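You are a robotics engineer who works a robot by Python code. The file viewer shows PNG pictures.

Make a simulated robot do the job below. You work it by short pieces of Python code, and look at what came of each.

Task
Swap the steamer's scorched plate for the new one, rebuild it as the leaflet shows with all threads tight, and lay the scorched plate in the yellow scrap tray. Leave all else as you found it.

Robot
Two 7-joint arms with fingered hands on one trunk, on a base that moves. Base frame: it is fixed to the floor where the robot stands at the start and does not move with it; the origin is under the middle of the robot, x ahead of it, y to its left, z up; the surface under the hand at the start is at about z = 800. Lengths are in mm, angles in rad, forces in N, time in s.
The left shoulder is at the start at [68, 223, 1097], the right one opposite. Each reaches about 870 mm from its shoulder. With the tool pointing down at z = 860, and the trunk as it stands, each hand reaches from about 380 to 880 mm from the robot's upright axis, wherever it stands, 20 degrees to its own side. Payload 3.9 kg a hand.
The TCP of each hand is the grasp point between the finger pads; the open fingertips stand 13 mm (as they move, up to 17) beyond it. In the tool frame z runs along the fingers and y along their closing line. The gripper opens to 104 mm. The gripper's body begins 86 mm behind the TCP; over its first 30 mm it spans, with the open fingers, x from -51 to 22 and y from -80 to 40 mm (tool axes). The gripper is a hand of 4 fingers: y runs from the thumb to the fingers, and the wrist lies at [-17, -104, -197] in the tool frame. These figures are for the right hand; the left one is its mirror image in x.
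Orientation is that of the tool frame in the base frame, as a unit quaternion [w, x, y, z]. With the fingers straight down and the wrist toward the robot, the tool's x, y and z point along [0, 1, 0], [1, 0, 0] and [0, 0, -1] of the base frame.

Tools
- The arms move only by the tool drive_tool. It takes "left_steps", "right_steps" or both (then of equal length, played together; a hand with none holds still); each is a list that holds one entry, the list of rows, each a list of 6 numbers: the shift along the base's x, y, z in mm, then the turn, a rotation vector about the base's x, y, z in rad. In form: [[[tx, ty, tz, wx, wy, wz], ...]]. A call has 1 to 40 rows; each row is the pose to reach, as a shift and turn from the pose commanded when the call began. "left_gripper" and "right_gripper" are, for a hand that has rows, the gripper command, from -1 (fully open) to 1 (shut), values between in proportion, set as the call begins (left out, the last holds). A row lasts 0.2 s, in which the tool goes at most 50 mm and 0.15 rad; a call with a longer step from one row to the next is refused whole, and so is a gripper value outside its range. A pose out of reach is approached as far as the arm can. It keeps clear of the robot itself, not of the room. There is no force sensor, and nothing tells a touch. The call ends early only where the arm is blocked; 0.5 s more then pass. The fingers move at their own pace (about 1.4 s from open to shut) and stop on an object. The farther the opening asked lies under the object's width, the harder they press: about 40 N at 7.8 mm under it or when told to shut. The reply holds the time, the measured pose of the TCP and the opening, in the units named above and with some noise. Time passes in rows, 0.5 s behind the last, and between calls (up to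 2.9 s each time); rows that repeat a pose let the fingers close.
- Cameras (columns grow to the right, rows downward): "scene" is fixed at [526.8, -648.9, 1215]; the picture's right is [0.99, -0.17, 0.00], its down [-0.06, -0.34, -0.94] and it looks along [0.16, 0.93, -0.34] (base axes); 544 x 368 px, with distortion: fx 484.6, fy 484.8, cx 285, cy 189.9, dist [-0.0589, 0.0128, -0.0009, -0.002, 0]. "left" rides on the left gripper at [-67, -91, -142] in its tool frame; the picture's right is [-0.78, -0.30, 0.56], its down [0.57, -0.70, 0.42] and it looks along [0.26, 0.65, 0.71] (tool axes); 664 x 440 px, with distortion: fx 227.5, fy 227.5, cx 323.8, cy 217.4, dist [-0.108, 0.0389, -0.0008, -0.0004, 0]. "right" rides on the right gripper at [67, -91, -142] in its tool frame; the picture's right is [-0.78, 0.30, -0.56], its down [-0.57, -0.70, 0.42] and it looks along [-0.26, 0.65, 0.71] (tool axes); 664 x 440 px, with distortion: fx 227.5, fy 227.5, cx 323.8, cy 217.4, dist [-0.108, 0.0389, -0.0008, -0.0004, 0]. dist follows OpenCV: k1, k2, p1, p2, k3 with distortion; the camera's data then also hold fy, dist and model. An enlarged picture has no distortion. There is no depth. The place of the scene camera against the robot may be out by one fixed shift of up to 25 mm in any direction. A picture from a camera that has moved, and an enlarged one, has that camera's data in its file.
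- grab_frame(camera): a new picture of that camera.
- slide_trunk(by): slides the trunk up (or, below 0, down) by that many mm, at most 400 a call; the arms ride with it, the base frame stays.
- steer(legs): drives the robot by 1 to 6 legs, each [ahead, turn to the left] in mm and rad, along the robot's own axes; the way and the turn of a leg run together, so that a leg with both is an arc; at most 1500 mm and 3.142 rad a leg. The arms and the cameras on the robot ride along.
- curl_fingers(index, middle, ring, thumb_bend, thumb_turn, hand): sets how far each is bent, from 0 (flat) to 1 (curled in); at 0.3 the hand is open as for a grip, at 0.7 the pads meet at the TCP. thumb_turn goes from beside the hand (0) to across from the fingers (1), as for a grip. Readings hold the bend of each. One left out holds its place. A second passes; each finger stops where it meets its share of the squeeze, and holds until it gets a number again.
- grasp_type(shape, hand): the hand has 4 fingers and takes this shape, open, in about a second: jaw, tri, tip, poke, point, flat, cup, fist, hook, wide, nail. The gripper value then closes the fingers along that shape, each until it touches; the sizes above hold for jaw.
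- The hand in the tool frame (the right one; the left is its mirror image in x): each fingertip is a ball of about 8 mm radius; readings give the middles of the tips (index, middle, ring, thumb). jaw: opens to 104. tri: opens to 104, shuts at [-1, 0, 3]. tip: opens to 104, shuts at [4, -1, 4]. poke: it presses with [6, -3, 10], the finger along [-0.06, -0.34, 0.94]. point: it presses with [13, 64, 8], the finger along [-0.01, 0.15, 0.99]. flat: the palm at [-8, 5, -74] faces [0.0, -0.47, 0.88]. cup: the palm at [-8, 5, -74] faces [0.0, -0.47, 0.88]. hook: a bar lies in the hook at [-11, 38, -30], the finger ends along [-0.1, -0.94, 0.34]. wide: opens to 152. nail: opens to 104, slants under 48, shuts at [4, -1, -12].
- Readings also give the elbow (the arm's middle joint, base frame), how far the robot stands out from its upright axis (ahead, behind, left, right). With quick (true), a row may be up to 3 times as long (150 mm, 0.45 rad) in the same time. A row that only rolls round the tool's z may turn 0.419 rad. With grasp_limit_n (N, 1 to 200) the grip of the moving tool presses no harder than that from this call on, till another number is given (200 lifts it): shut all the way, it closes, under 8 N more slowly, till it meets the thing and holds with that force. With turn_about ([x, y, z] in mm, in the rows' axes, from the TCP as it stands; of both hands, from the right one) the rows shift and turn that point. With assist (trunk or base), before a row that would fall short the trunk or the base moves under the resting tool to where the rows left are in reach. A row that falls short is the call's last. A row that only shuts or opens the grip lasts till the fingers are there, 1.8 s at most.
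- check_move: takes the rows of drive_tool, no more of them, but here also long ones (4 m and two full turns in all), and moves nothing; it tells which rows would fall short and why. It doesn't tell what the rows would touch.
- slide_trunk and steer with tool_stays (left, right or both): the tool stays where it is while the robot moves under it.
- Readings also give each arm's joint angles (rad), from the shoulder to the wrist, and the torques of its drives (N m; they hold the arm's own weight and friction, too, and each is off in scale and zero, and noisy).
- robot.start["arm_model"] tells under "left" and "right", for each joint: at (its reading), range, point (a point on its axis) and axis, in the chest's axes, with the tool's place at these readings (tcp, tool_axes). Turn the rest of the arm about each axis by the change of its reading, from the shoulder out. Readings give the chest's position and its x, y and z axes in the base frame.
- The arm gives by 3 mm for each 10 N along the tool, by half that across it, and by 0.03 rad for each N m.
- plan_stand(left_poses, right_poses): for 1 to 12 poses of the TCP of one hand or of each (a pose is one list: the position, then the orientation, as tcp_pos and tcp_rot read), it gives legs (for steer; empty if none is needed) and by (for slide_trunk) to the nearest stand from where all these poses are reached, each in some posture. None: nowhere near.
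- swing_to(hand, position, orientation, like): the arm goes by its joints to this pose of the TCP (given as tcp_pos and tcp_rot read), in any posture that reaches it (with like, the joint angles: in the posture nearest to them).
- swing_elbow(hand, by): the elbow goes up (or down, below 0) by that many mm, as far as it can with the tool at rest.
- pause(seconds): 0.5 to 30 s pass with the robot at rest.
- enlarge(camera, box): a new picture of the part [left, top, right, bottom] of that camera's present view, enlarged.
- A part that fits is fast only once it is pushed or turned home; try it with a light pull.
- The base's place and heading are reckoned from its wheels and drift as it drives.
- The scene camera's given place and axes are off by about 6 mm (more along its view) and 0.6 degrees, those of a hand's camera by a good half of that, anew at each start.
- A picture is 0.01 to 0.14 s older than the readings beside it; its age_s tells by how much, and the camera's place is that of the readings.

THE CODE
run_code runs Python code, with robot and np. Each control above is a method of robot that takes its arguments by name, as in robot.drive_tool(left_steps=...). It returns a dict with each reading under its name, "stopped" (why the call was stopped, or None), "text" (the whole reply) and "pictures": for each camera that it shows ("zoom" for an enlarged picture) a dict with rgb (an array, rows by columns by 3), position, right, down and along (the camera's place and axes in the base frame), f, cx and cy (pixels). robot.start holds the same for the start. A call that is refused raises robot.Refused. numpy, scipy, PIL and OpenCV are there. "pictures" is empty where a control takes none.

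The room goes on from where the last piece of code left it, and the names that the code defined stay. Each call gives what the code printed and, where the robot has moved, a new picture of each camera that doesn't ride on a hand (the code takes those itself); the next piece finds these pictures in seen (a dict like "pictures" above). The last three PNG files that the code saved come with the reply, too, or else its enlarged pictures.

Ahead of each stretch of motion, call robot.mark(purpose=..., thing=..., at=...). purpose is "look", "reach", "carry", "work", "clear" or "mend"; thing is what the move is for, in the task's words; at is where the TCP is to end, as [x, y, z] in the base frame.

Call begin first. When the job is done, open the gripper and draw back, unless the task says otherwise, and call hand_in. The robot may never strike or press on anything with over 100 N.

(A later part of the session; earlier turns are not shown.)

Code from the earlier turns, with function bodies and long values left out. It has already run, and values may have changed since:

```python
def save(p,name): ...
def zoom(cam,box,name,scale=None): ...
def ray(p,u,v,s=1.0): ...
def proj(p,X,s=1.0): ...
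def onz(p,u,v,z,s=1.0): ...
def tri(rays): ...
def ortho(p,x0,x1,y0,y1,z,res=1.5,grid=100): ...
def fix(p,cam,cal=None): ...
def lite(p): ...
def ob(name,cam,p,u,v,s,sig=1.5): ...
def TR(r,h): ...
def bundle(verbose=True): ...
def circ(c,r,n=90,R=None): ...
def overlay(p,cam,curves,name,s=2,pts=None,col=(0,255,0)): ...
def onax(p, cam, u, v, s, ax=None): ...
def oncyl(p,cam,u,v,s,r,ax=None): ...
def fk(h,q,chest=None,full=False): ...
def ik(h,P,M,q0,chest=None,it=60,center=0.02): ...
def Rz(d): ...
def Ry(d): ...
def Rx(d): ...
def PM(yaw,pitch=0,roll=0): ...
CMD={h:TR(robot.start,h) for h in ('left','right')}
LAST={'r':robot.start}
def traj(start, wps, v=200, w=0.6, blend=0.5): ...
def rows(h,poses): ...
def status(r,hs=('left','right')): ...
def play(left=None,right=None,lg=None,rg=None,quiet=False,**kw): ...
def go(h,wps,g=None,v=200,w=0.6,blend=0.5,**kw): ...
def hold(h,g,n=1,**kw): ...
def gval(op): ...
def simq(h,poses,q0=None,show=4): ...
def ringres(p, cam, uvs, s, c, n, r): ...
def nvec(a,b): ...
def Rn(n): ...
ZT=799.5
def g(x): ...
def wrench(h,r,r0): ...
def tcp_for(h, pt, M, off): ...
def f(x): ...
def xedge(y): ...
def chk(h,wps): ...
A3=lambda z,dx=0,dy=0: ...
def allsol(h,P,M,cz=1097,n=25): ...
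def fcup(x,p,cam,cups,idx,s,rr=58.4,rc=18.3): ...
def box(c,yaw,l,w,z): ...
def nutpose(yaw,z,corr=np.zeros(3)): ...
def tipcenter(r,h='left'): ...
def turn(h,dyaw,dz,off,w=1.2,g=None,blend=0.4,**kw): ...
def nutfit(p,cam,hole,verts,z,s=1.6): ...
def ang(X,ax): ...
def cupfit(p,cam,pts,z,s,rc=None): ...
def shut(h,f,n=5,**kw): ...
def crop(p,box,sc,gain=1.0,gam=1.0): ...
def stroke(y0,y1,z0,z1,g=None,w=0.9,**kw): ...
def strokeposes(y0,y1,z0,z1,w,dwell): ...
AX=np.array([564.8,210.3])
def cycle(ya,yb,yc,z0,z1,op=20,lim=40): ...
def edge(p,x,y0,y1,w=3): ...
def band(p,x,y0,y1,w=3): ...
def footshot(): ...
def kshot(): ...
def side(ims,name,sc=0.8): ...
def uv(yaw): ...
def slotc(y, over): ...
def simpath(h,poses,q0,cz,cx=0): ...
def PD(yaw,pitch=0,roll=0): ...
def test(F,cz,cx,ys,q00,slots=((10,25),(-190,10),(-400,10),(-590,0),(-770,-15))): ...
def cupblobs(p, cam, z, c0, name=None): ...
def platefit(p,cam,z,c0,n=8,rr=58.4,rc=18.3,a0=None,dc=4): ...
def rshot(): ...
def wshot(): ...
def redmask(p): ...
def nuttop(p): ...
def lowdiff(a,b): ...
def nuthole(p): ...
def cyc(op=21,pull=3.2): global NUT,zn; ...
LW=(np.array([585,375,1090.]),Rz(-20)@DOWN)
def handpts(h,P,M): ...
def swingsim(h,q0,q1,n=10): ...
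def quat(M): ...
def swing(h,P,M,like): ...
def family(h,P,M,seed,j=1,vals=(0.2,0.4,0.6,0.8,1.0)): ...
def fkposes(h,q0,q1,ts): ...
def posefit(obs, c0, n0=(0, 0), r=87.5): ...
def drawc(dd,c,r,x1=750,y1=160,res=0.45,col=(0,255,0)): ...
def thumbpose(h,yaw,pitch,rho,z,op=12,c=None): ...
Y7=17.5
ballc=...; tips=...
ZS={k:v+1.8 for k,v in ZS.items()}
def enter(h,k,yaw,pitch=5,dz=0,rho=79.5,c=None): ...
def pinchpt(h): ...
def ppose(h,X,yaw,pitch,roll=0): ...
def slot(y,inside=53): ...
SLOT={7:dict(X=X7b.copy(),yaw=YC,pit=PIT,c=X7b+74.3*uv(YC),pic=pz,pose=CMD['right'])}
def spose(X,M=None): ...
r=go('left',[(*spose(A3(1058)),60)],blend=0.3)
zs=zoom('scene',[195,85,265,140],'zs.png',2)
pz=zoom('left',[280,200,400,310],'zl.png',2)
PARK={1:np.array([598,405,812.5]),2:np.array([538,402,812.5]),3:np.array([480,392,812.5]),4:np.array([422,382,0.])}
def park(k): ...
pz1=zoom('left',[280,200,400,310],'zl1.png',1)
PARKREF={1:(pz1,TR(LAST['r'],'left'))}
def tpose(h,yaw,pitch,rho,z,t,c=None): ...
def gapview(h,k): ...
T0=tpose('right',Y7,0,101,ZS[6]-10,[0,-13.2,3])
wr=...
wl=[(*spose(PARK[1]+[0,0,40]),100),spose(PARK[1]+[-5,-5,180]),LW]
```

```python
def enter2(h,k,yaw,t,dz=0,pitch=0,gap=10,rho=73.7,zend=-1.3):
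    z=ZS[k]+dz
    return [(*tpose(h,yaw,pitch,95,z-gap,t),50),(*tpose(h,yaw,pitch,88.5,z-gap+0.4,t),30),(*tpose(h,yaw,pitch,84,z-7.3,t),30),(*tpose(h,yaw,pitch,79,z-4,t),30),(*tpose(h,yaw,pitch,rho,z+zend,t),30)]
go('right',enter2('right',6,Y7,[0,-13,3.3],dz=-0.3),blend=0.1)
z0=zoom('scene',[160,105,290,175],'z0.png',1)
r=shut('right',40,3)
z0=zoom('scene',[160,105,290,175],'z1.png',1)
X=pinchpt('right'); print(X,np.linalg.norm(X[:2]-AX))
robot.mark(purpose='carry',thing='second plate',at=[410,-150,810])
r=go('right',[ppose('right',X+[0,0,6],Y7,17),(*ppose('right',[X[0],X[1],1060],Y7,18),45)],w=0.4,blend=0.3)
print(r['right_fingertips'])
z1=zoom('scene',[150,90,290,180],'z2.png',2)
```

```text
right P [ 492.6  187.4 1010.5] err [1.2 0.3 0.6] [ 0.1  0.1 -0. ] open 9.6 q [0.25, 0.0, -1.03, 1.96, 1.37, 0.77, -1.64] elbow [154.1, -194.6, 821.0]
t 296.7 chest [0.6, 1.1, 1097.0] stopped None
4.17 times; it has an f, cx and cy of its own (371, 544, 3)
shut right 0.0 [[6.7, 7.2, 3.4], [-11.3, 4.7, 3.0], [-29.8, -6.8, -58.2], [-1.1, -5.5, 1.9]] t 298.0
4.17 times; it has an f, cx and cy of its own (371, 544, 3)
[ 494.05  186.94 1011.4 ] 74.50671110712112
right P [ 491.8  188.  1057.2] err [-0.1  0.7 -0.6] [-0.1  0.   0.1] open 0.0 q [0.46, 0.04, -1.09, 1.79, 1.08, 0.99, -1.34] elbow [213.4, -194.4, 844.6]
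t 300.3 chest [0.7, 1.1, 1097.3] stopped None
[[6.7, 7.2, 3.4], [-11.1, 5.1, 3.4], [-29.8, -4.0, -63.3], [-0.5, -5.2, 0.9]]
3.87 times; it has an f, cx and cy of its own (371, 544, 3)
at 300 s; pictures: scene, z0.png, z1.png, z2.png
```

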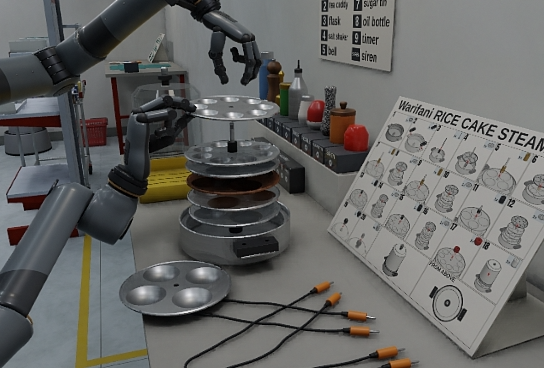

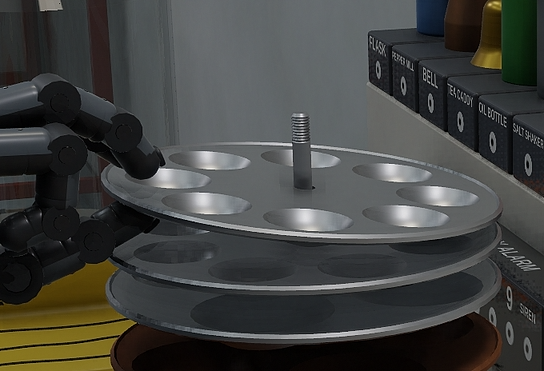

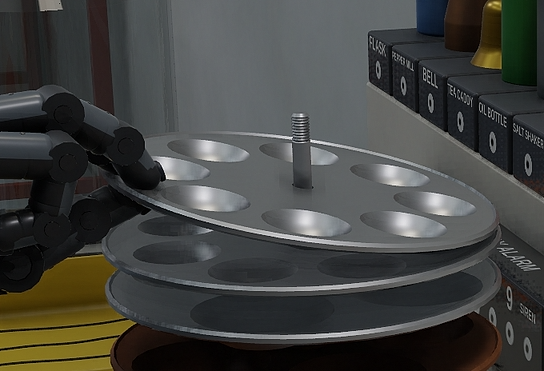

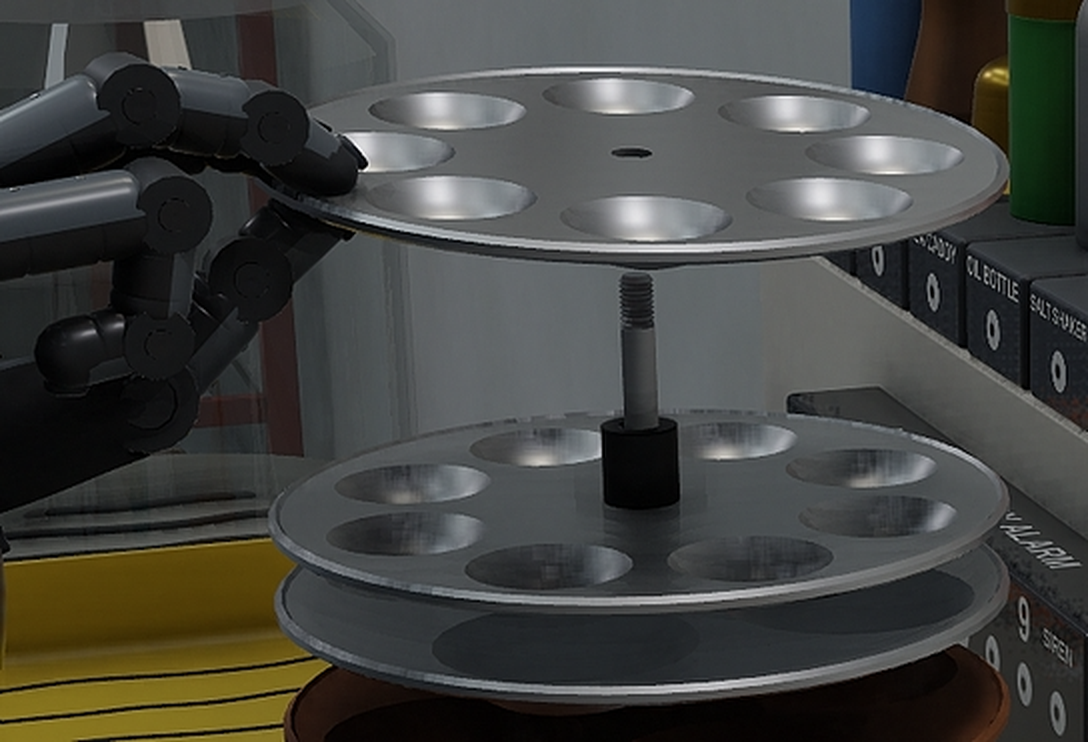

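```python
pzs=robot.enlarge(camera='scene',box=[110,230,330,368])['pictures']['zoom']
print(onz(fix(pzs,'scene'),332,297,815.5,2))
SB_=slot(-143,54.5); SB_[2]=ZT+10.5; YB=9; X6=SB_-74.5*uv(YB); print(SB_,X6)
robot.mark(purpose='carry',thing='second plate',at=[float(x) for x in X6])
w=[ppose('right',[475,70,1060],14,18),ppose('right',[430,-110,930],YB,18),ppose('right',X6+[0,0,45],YB,18),(*ppose('right',X6+[0,0,9],YB,18),60)]
if chk('right',w):
    r=go('right',w,v=220)
    pzs=zoom('scene',[90,260,310,368],'zs.png',2)
    overlay(pzs,'scene',[circ(SB_+[0,0,9],86,360)],'zs.png',2)
    pz=zoom('right',[170,190,390,390],'z.png',2)
```

```text
[457.3   38.85 815.5 ]
[ 484.76 -143.    810.  ] [ 411.18 -154.65  810.  ]
every row is in reach
right P [ 409.  -153.3  817.6] err [-0.1  0.7  0.8] [ 0.  -0.2  0. ] open 0.0 q [-0.03, 0.76, -1.12, 1.78, 0.79, 1.66, -0.78] elbow [76.2, -405.0, 870.2]
t 303.8 chest [0.6, 1.0, 1096.9] stopped None
2.44 times; it has an f, cx and cy of its own (371, 544, 3)
2.05 times; it has an f, cx and cy of its own (441, 664, 3)
at 304 s; pictures: scene, zs.png, z.png
```

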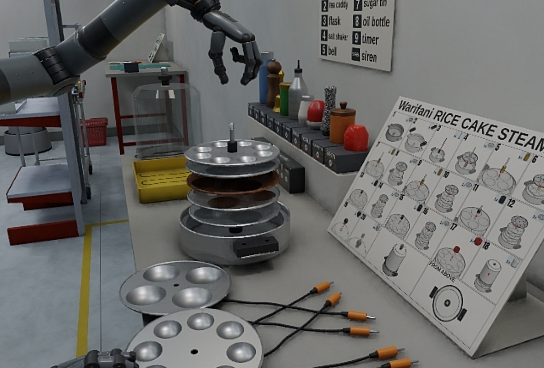

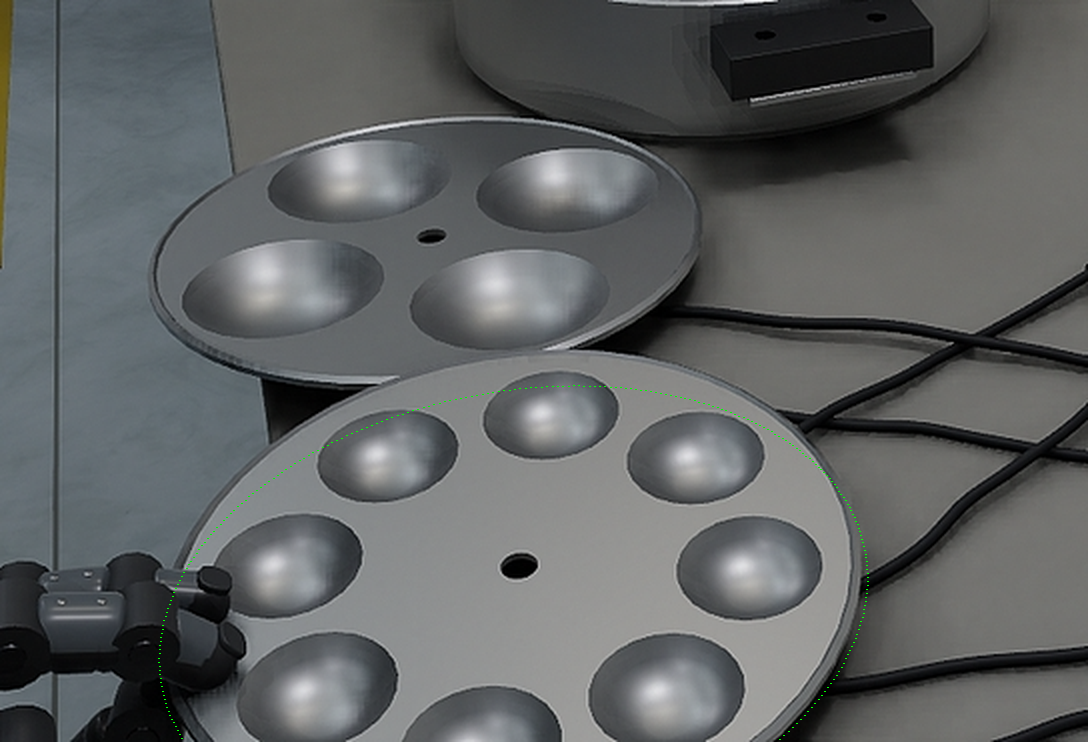

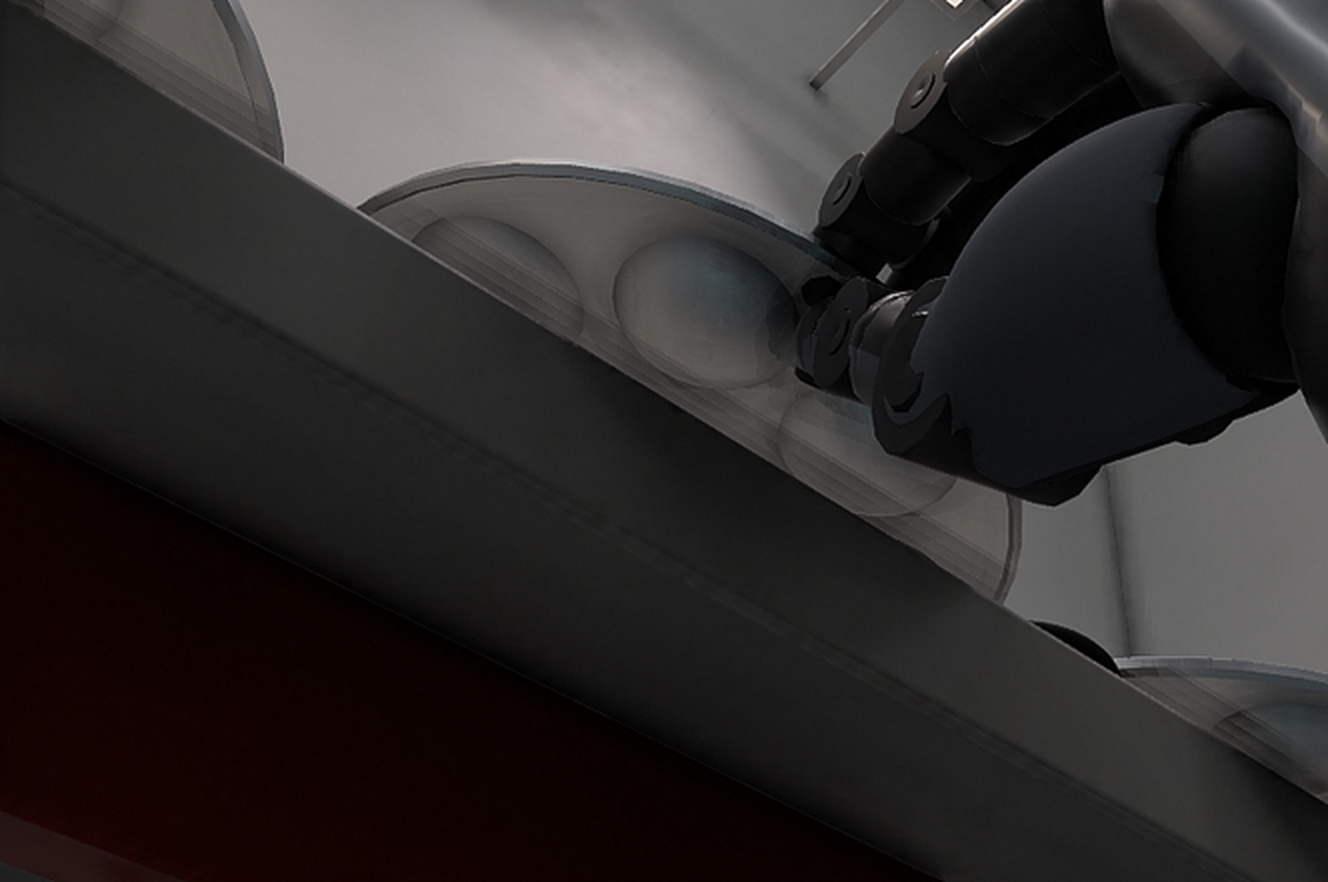

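```python
X6b=X6+[0,0,0.5]
go('right',[(*ppose('right',X6b,YB,18),25)],blend=0.2)
robot.mark(purpose='clear',thing='second plate',at=[float(x) for x in X6b-35*uv(YB)])
hold('right',gval(18),2,quiet=True)
go('right',[(*ppose('right',X6b-32*uv(YB),YB,12),80)],blend=0.2)
pz=zoom('right',[170,190,390,390],'z.png',2)
SLOT[6]=dict(X=X6b.copy(),yaw=YB,pit=18,c=X6b+74.5*uv(YB),pic=pz,pose=CMD['right'])
pzs=zoom('scene',[90,260,310,368],'zs.png',2)
overlay(pzs,'scene',[circ(SLOT[6]['c'],86,360)],'zs.png',2)
```

```text
right P [ 408.3 -154.5  807. ] err [-0.8 -0.5 -1.3] [-0.2 -0.2 -0. ] open 0.0 q [-0.03, 0.75, -1.13, 1.74, 0.78, 1.68, -0.77] elbow [72.3, -399.1, 865.4]
t 304.9 chest [0.4, 1.1, 1096.9] stopped None
right P [ 377.4 -159.8  808.5] err [ 0.1 -0.8 -0. ] [ 0.1 -0.3 -0.1] open 19.2 q [-0.14, 0.84, -1.13, 1.88, 0.79, 1.62, -0.81] elbow [41.9, -420.5, 882.2]
t 307.6 chest [0.6, 0.9, 1096.9] stopped None
2.05 times; it has an f, cx and cy of its own (441, 664, 3)
2.44 times; it has an f, cx and cy of its own (371, 544, 3)
at 308 s; pictures: scene, z.png, zs.png
```

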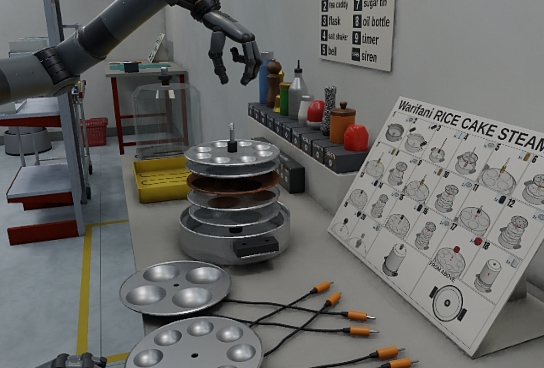

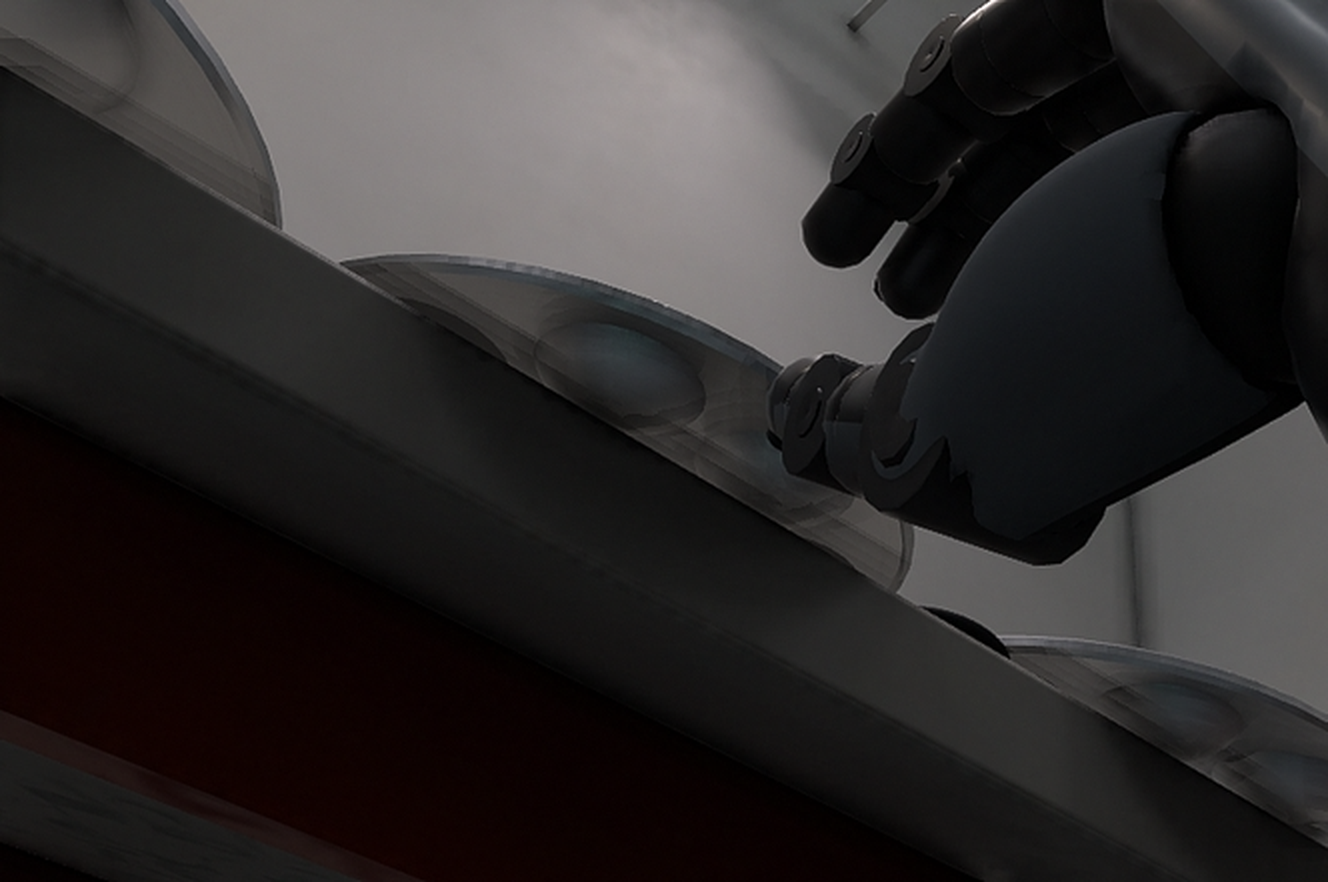

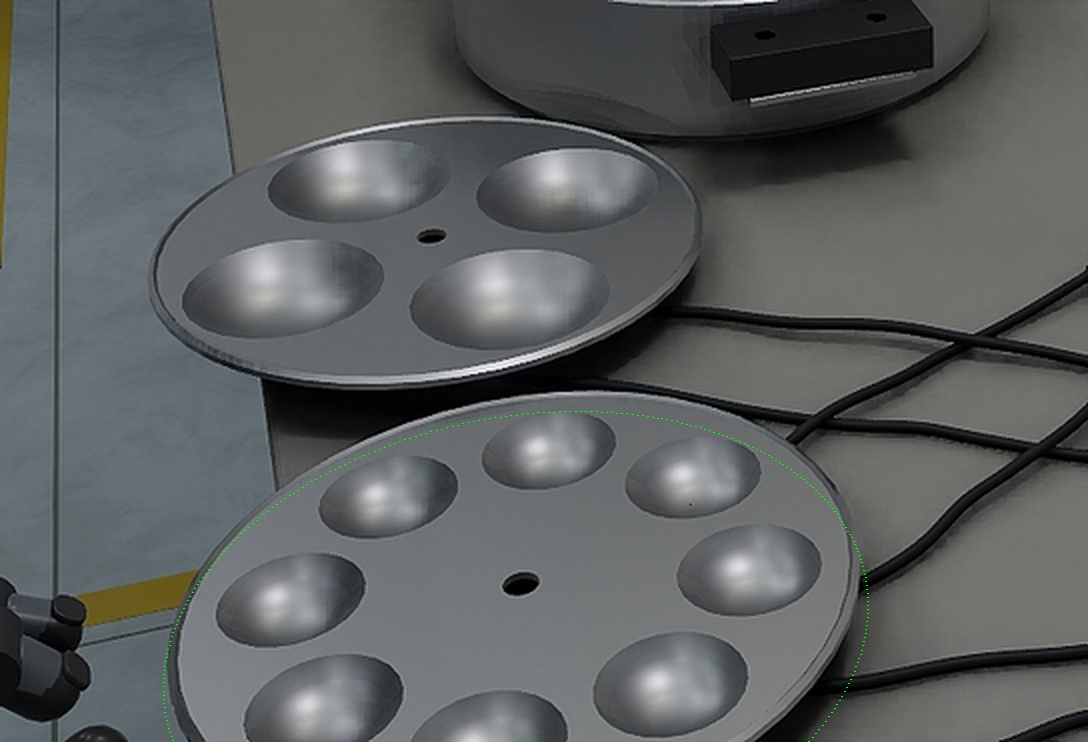

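```python
robot.mark(purpose='reach',thing='black spacer',at=[*map(float,AX),995.])
w=[spose(A3(1075,3,12)),(*spose(A3(1045)),120),(*spose(A3(991.4)),80)]
assert chk('left',w)
go('left',w,g=gval(30),v=200,blend=0.35,quiet=True)
zs=zoom('scene',[185,75,285,160],'zs0.png',2)
r=hold('left',gval(10),3); print(r['left_fingertips'])
robot.mark(purpose='carry',thing='black spacer',at=[float(x) for x in PARK[2]])
r=go('left',[(*spose(A3(1058)),70)],blend=0.3); print(r['left_fingertips'])
zs=zoom('scene',[195,85,265,140],'zs.png',1)
pz=zoom('left',[280,200,400,310],'zl.png',1)
```

```text
every row is in reach
4.35 times; it has an f, cx and cy of its own (371, 544, 3)
left P [565.7 210.5 994.4] err [ 2.3  1.  -0.3] [0. 0. 0.] open 9.8 q [0.72, 1.24, -0.42, 2.16, 1.2, -1.37, 0.6] elbow [219.9, 473.2, 1059.1]
t 311.9 chest [0.1, -0.0, 1099.8] stopped None
[[-7.6, 12.2, 4.0], [11.7, 10.4, 2.9], [29.5, -6.6, -62.4], [-0.7, -13.4, 2.6]]
left P [ 563.9  209.6 1059.6] err [ 0.5  0.1 -1.7] [0. 0. 0.] open 9.9 q [0.88, 1.24, -0.38, 2.1, 1.32, -1.5, 0.59] elbow [242.1, 464.1, 1084.4]
t 313.8 chest [0.2, 0.1, 1099.8] stopped None
[[-7.6, 12.2, 4.0], [11.7, 10.4, 2.9], [29.9, -5.9, -61.0], [-0.7, -16.4, 2.6]]
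6.71 times; it has an f, cx and cy of its own (371, 544, 3)
3.89 times; it has an f, cx and cy of its own (441, 664, 3)
at 314 s; pictures: scene, zs0.png, zs.png, zl.png
```

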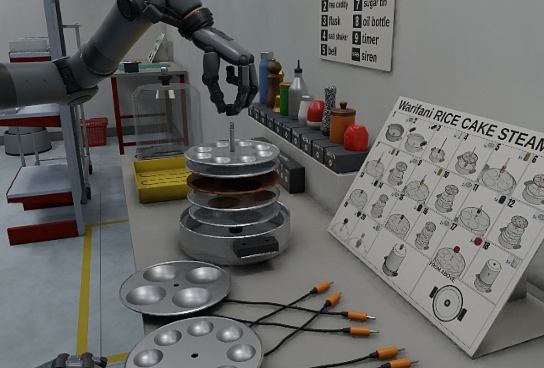

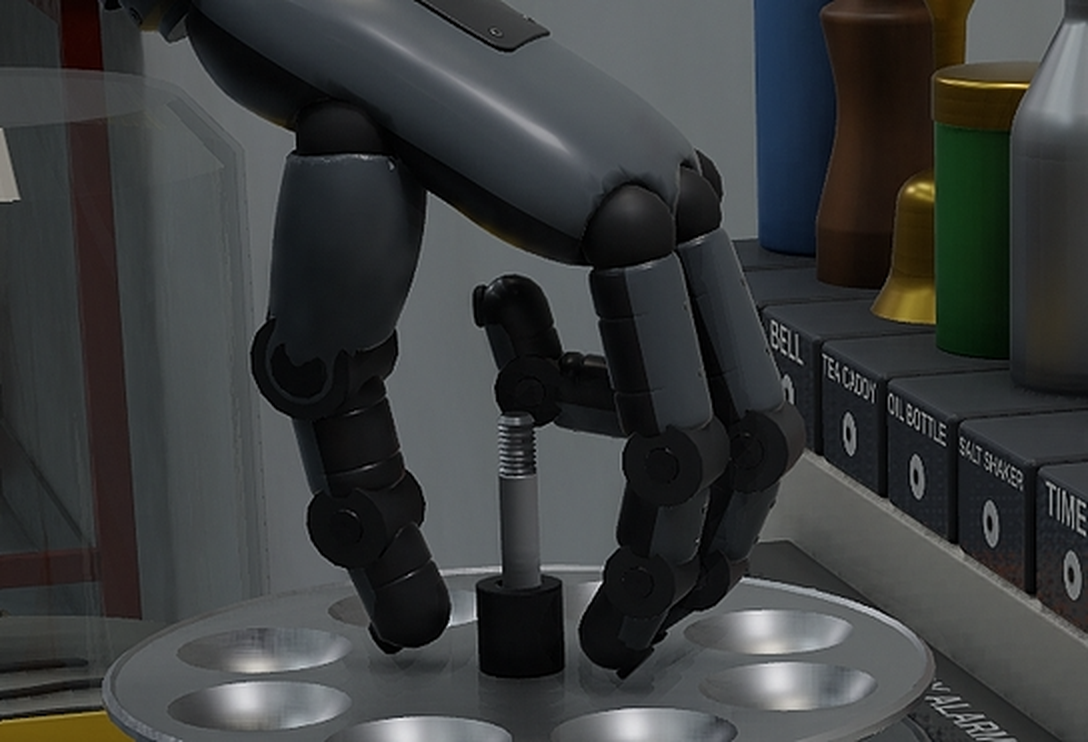

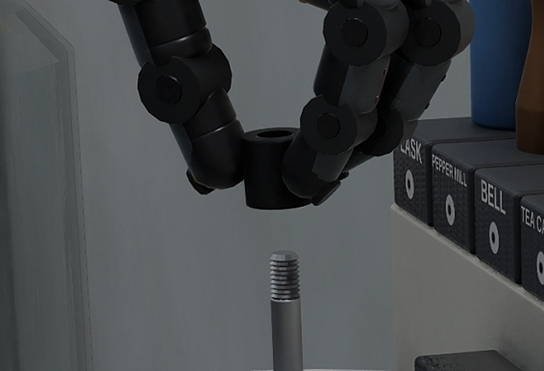

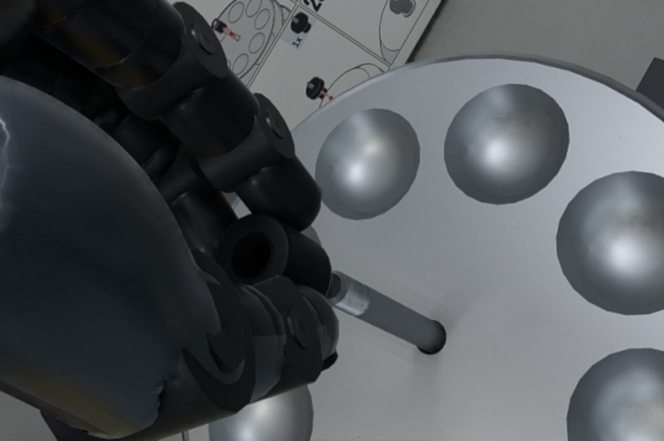

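```python
PARK[2][2]=813.0
park(2)
pz0=zoom('left',[280,200,400,310],'zl0.png',1)
robot.mark(purpose='clear',thing='black spacer',at=[585,375,1090])
hold('left',gval(28),2,quiet=True)
pz1=zoom('left',[280,200,400,310],'zl1.png',1)
PARKREF[2]=(pz1,TR(LAST['r'],'left'))
```

```text
every row is in reach
left P [537.2 402.7 815.7] err [ 0.6  1.5 -0.6] [ 0.   0.2 -0. ] open 10.6 q [-0.02, 1.25, -0.06, 1.96, 1.22, -0.98, 0.04] elbow [96.2, 499.6, 1004.6]
t 317.1 chest [0.3, 0.4, 1096.0] stopped None
3.89 times; it has an f, cx and cy of its own (441, 664, 3)
3.89 times; it has an f, cx and cy of its own (441, 664, 3)
at 319 s; pictures: scene, zl0.png, zl1.png
```

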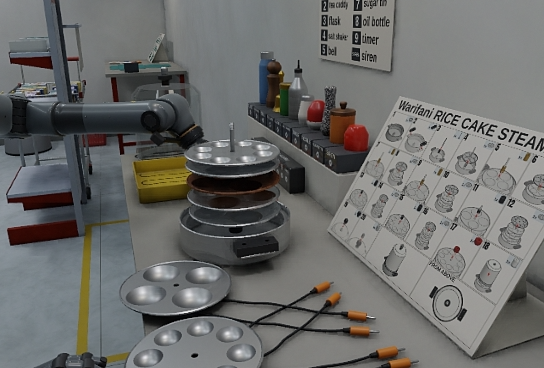

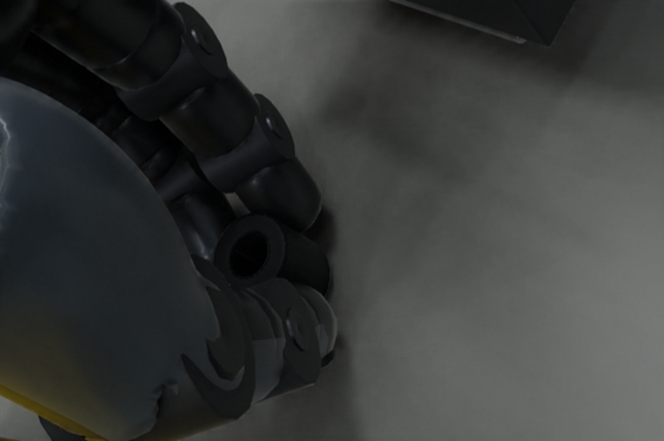

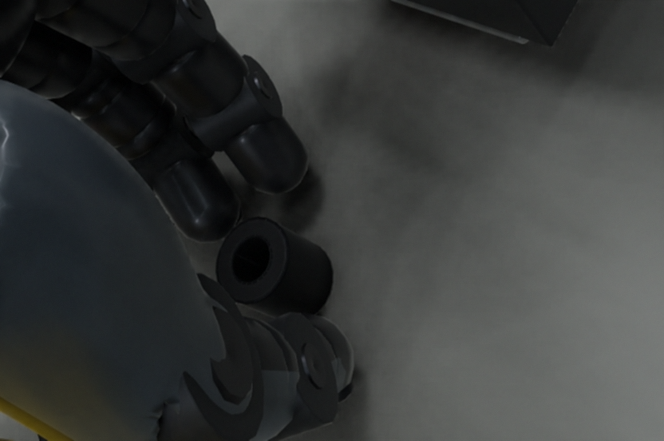

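```python
ps2=robot.enlarge(camera='scene',box=[175,125,290,185])['pictures']['zoom']
Y5=-5
T0=tpose('right',Y5,0,101,ZS[5]-10,[0,-13,3.3])
wr=[(np.array([372,-140,860.]),PD(8,8)),(np.array([385,60,950.]),PD(2,2)),(T0[0]-30*uv(Y5)+[0,-10,-5],PD(Y5,0)),(*T0,100)]
Xe=A3(ZS[5]+13)-74.4*uv(Y5)
ww=wr+[tpose('right',Y5,0,73.7,ZS[5]-1.3,[0,-13,3.3]),ppose('right',Xe+[0,0,8],Y5,12),ppose('right',Xe+[0,0,25],Y5,18),ppose('right',Xe+[0,0,70],Y5,18)]
chk('right',ww); _=simq('right',traj(CMD['right'],ww),show=3)
wl=[(*spose(PARK[2]+[0,0,40]),100),spose(PARK[2]+[5,0,180]),LW]
chk('left',wl)
print(platefit(ps2,'scene',ZS[5]+1,AX,a0=17,dc=3))
```

```text
every row is in reach
0 [ 376. -156.  817.] [-0.18  0.84 -1.1   1.93  0.78  1.57 -0.81] err 0.0 0.00 elb [  34. -420.  885.]
3 [375. -93. 881.] [-0.28  0.75 -1.06  2.21  0.78  1.28 -1.04] err 0.0 0.00 elb [   3. -400.  875.]
6 [382.  12. 928.] [-0.28  0.4  -1.15  2.22  0.77  1.04 -1.34] err 0.0 0.00 elb [  -3. -307.  827.]
9 [403. 120. 960.] [-0.21 -0.02 -1.22  1.98  0.78  0.99 -1.57] err 0.0 0.00 elb [  20. -188.  812.]
12 [441. 209. 978.] [ 0.01 -0.34 -1.2   1.61  0.89  1.12 -1.68] err 0.0 0.00 elb [  84. -101.  832.]
15 [488. 218. 996.] [ 0.33 -0.31 -1.12  1.45  1.    1.23 -1.63] err 0.0 0.00 elb [ 162. -104.  846.]
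18 [ 489.  218. 1051.] [ 0.52 -0.26 -1.12  1.45  1.    1.28 -1.64] err 0.0 0.00 elb [ 206. -112.  861.]
19 [ 489.  218. 1059.] [ 0.54 -0.25 -1.12  1.48  1.03  1.28 -1.66] err 0.0 0.00 elb [ 211. -113.  863.]
every row is in reach
(array([564.62, 209.62,  19.94]), np.float64(4.763860821395015))
at 319 s; pictures: scene, 506_zoom.png
```

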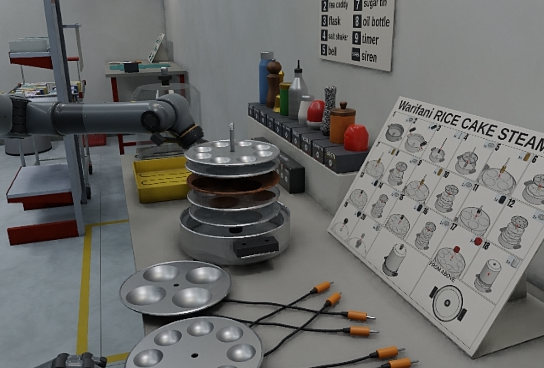

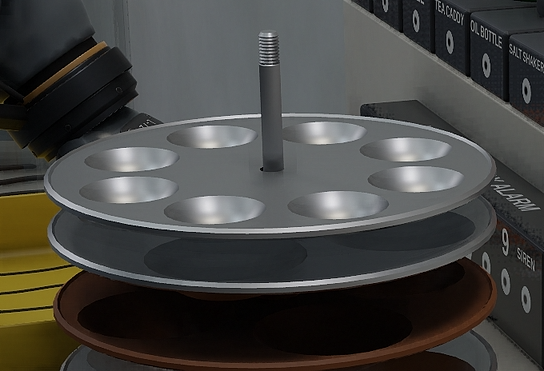

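```python
Y5=-1.5
T0=tpose('right',Y5,0,101,ZS[5]-10,[0,-13,3.3])
wr=[(np.array([372,-140,860.]),PD(8,8)),(np.array([390,60,950.]),PD(4,2)),(T0[0]-30*uv(Y5)+[0,-10,-5],PD(Y5,0)),(*T0,100)]
robot.mark(purpose='reach',thing='third plate',at=[float(x) for x in T0[0]+26*uv(Y5)])
if chk('right',wr):
    play(left=traj(CMD['left'],wl,220),right=traj(CMD['right'],wr,220),rg=gval(9))
    p=gapview('right',5)
```

```text
every row is in reach
left P [ 586.4  377.6 1090.4] err [1.4 2.6 0.4] [0.1 0.1 0. ] open 28.1 q [0.75, 1.42, -0.18, 1.77, 1.54, -1.47, 0.14] elbow [197.0, 489.2, 1106.9]
right P [461.  213.2 982.3] err [0.5 0.2 0.7] [-0.  -0.1  0. ] open 7.7 q [0.69, -0.08, -1.35, 1.67, 1.56, 1.57, -1.83] elbow [252.0, -151.3, 877.5]
t 322.9 chest [-0.5, -0.5, 1097.6] stopped None
6.01 times; it has an f, cx and cy of its own (371, 544, 3)
thumb [463.94 213.62 968.61] rho 100.91535422676438 [[8.2, 11.9, 3.9], [-11.3, 12.2, 4.5], [-30.1, -6.9, -54.3], [0.5, -13.7, 2.9]]
at 323 s; pictures: scene, zs.png
```

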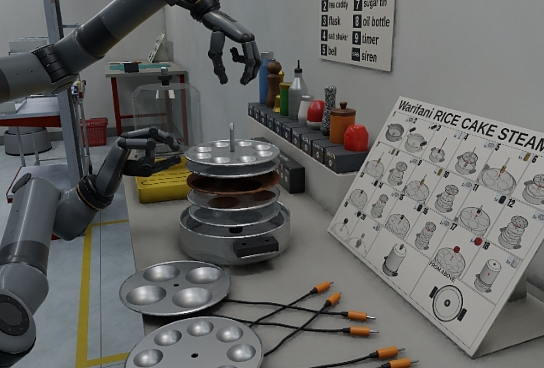

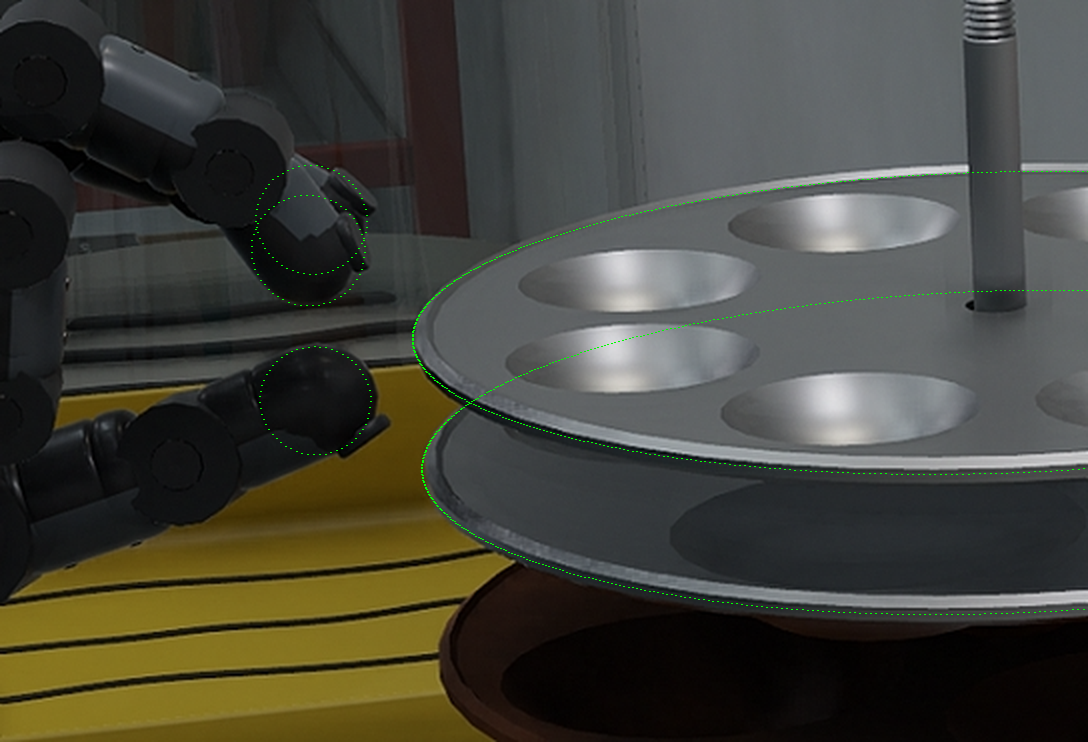

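```python
go('right',enter2('right',5,Y5,[0,-13.3,3.1],dz=0),blend=0.1)
r=shut('right',40,3)
z0=zoom('scene',[160,115,290,185],'z1.png',1)
X=pinchpt('right'); print(X,np.linalg.norm(X[:2]-AX))
robot.mark(purpose='carry',thing='third plate',at=[425,-245,820])
w=[ppose('right',X+[0,0,6],Y5,12),(*ppose('right',X+[0,0,22],Y5,18),45),(*ppose('right',[X[0],X[1],1060],Y5,18),55)]
assert chk('right',w)
r=go('right',w,w=0.4,blend=0.3)
print(r['right_fingertips'])
z1=zoom('scene',[150,90,290,180],'z2.png',2)
```

```text
right P [488.  212.2 991.6] err [-0.  -0.1  1. ] [ 0.   0.  -0.1] open 7.7 q [0.9, -0.03, -1.38, 1.64, 1.76, 1.68, -1.79] elbow [296.9, -152.6, 914.3]
t 324.5 chest [-0.5, -0.4, 1097.7] stopped None
shut right 0.3 [[6.9, 7.3, 4.8], [-11.2, 7.5, 2.9], [-30.2, -7.1, -59.9], [-1.4, -5.0, 2.3]] t 325.8
4.17 times; it has an f, cx and cy of its own (371, 544, 3)
[490.5  211.25 992.1 ] 74.30672917037865
every row is in reach
right P [ 488.1  211.1 1057.8] err [-0.5 -1.2 -0. ] [-0.   0.1  0.1] open 0.3 q [1.05, 0.0, -1.42, 1.58, 1.6, 1.7, -1.74] elbow [324.5, -149.6, 950.4]
t 328.5 chest [0.6, 0.1, 1096.6] stopped None
[[6.9, 7.3, 4.8], [-10.7, 6.5, 4.0], [-30.4, -3.8, -64.9], [-1.4, -5.0, 2.3]]
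3.87 times; it has an f, cx and cy of its own (371, 544, 3)
at 329 s; pictures: scene, z1.png, z2.png
```

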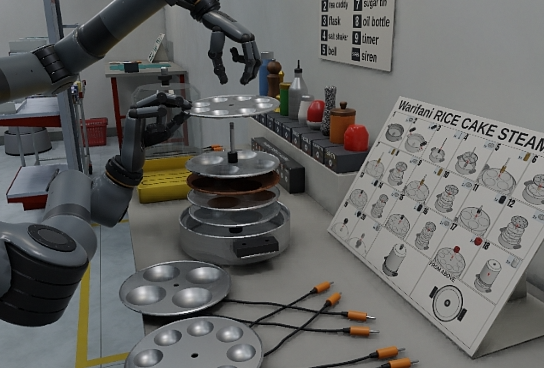

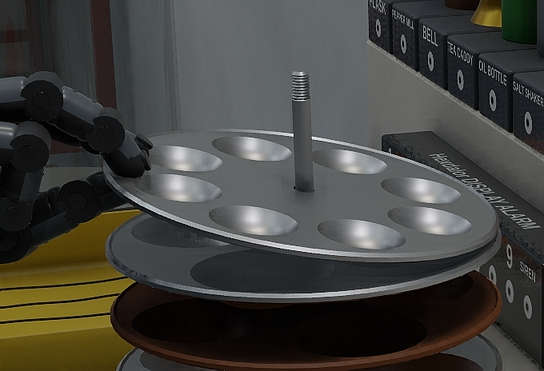

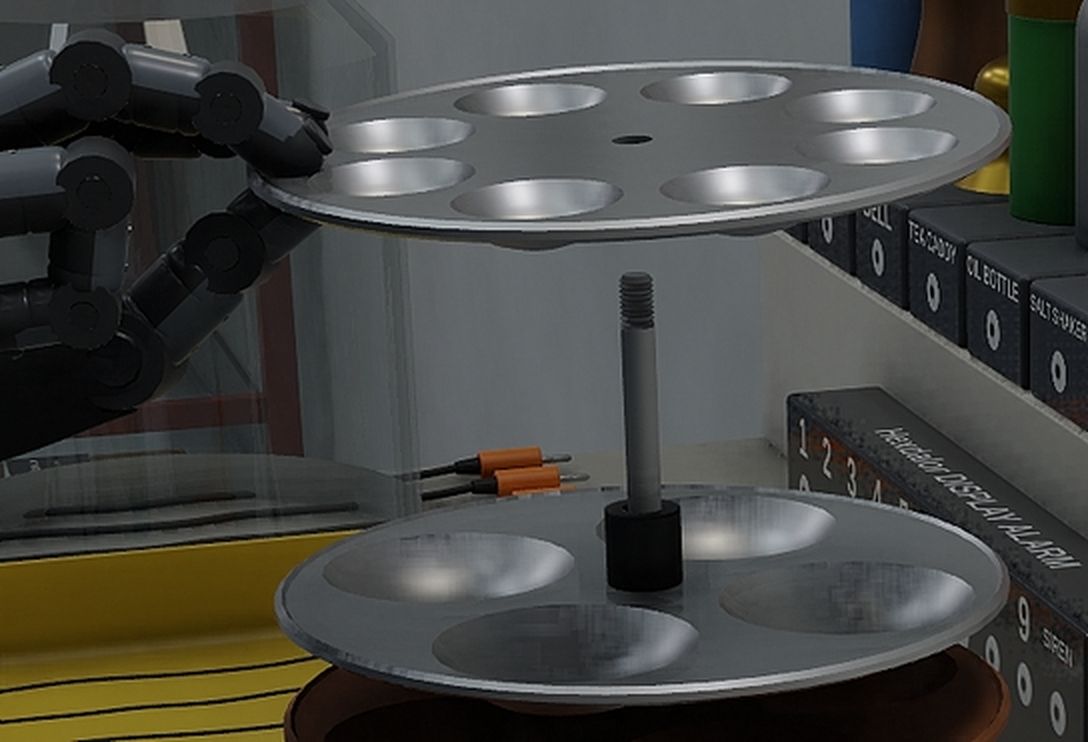

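```python
S5=(SLOT[6]['c']+SLOT[7]['c'])/2; S5[2]=820; Y5s=8; X5=S5-74.3*uv(Y5s); print(S5,X5)
w=[ppose('right',[470,70,1058],4,17),ppose('right',[440,-170,935],Y5s,17),ppose('right',X5+[0,0,45],Y5s,17),(*ppose('right',X5+[0,0,10],Y5s,17),60)]
chk('right',w)
def simmin(h,poses,show=3):
    q=np.array(LAST['r'][h+'_joint angles']); ch=LAST['r']['chest position']
    for i,(P,M) in enumerate(poses):
        q,e,a=ik(h,P,M,q,ch,it=16,center=0)
        if i%show==0 or i==len(poses)-1: pts=fk(h,q,ch,True)[2]; print(i,P.round(0),q.round(2),'err %.1f'%e,'elb',pts[3].round(0),'wr',pts[5].round(0))
simmin('right',traj(CMD['right'],w,220),2)
```

```text
[ 499.47 -232.5   820.  ] [ 425.89 -242.84  820.  ]
every row is in reach
0 [ 487.  203. 1058.] [ 1.05  0.04 -1.42  1.63  1.6   1.7  -1.75] err 0.0 elb [ 325. -160.  950.] wr [332. 189. 898.]
2 [ 478.  140. 1057.] [ 1.    0.27 -1.45  1.91  1.59  1.7  -1.75] err 0.0 elb [ 333. -229.  949.] wr [322. 120. 898.]
4 [ 467.   60. 1046.] [ 0.95  0.56 -1.51  2.17  1.55  1.71 -1.68] err 0.0 elb [ 321. -313.  959.] wr [311.  32. 889.]
6 [ 457.  -14. 1012.] [ 0.88  0.8  -1.6   2.28  1.45  1.77 -1.54] err 0.0 elb [ 292. -379.  972.] wr [302. -46. 855.]
8 [448. -88. 975.] [ 0.81  1.   -1.7   2.3   1.34  1.84 -1.35] err 0.0 elb [ 256. -428.  990.] wr [ 294. -123.  817.]
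10 [ 439. -160.  934.] [ 0.74  1.15 -1.78  2.24  1.26  1.93 -1.14] err 0.0 elb [ 223. -458. 1006.] wr [ 285. -198.  777.]
12 [ 428. -220.  883.] [ 0.58  1.19 -1.74  2.07  1.2   1.99 -0.95] err 1.7 elb [ 190. -470.  994.] wr [ 275. -258.  726.]
14 [ 424. -242.  848.] [ 0.43  1.15 -1.62  1.93  1.15  1.99 -0.85] err 0.9 elb [ 166. -468.  970.] wr [ 270. -281.  690.]
16 [ 424. -242.  830.] [ 0.38  1.1  -1.58  1.86  1.14  1.99 -0.82] err 0.3 elb [ 161. -462.  955.] wr [ 270. -281.  673.]
17 [ 424. -242.  828.] [ 0.37  1.09 -1.58  1.85  1.14  1.99 -0.82] err 0.1 elb [ 160. -461.  953.] wr [ 270. -281.  670.]
at 329 s; pictures: scene
```

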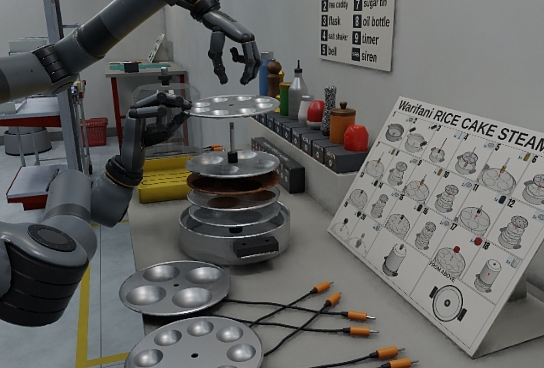

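```python
robot.mark(purpose='carry',thing='third plate',at=[float(x) for x in X5])
r=go('right',w,v=220)
pz=zoom('right',[130,170,410,400],'z.png',2)
overlay(pz,'right',[circ(SLOT[6]['c'],86,360),circ(SLOT[7]['c'],86,360),circ(S5+[0,0,10],86,360)],'z.png',2)
pzs=zoom('scene',[90,260,310,368],'zs.png',2)
```

```text
right P [ 424.4 -244.6  827.7] err [ 0.6 -2.5 -0.1] [ 0.  -0.   0.1] open 0.3 q [0.02, 1.0, -1.14, 1.82, 0.96, 1.76, -0.69] elbow [89.8, -451.0, 918.8]
t 332.6 chest [0.7, -0.3, 1096.8] stopped None
1.78 times; it has an f, cx and cy of its own (441, 664, 3)
2.44 times; it has an f, cx and cy of its own (371, 544, 3)
at 333 s; pictures: scene, z.png, zs.png
```

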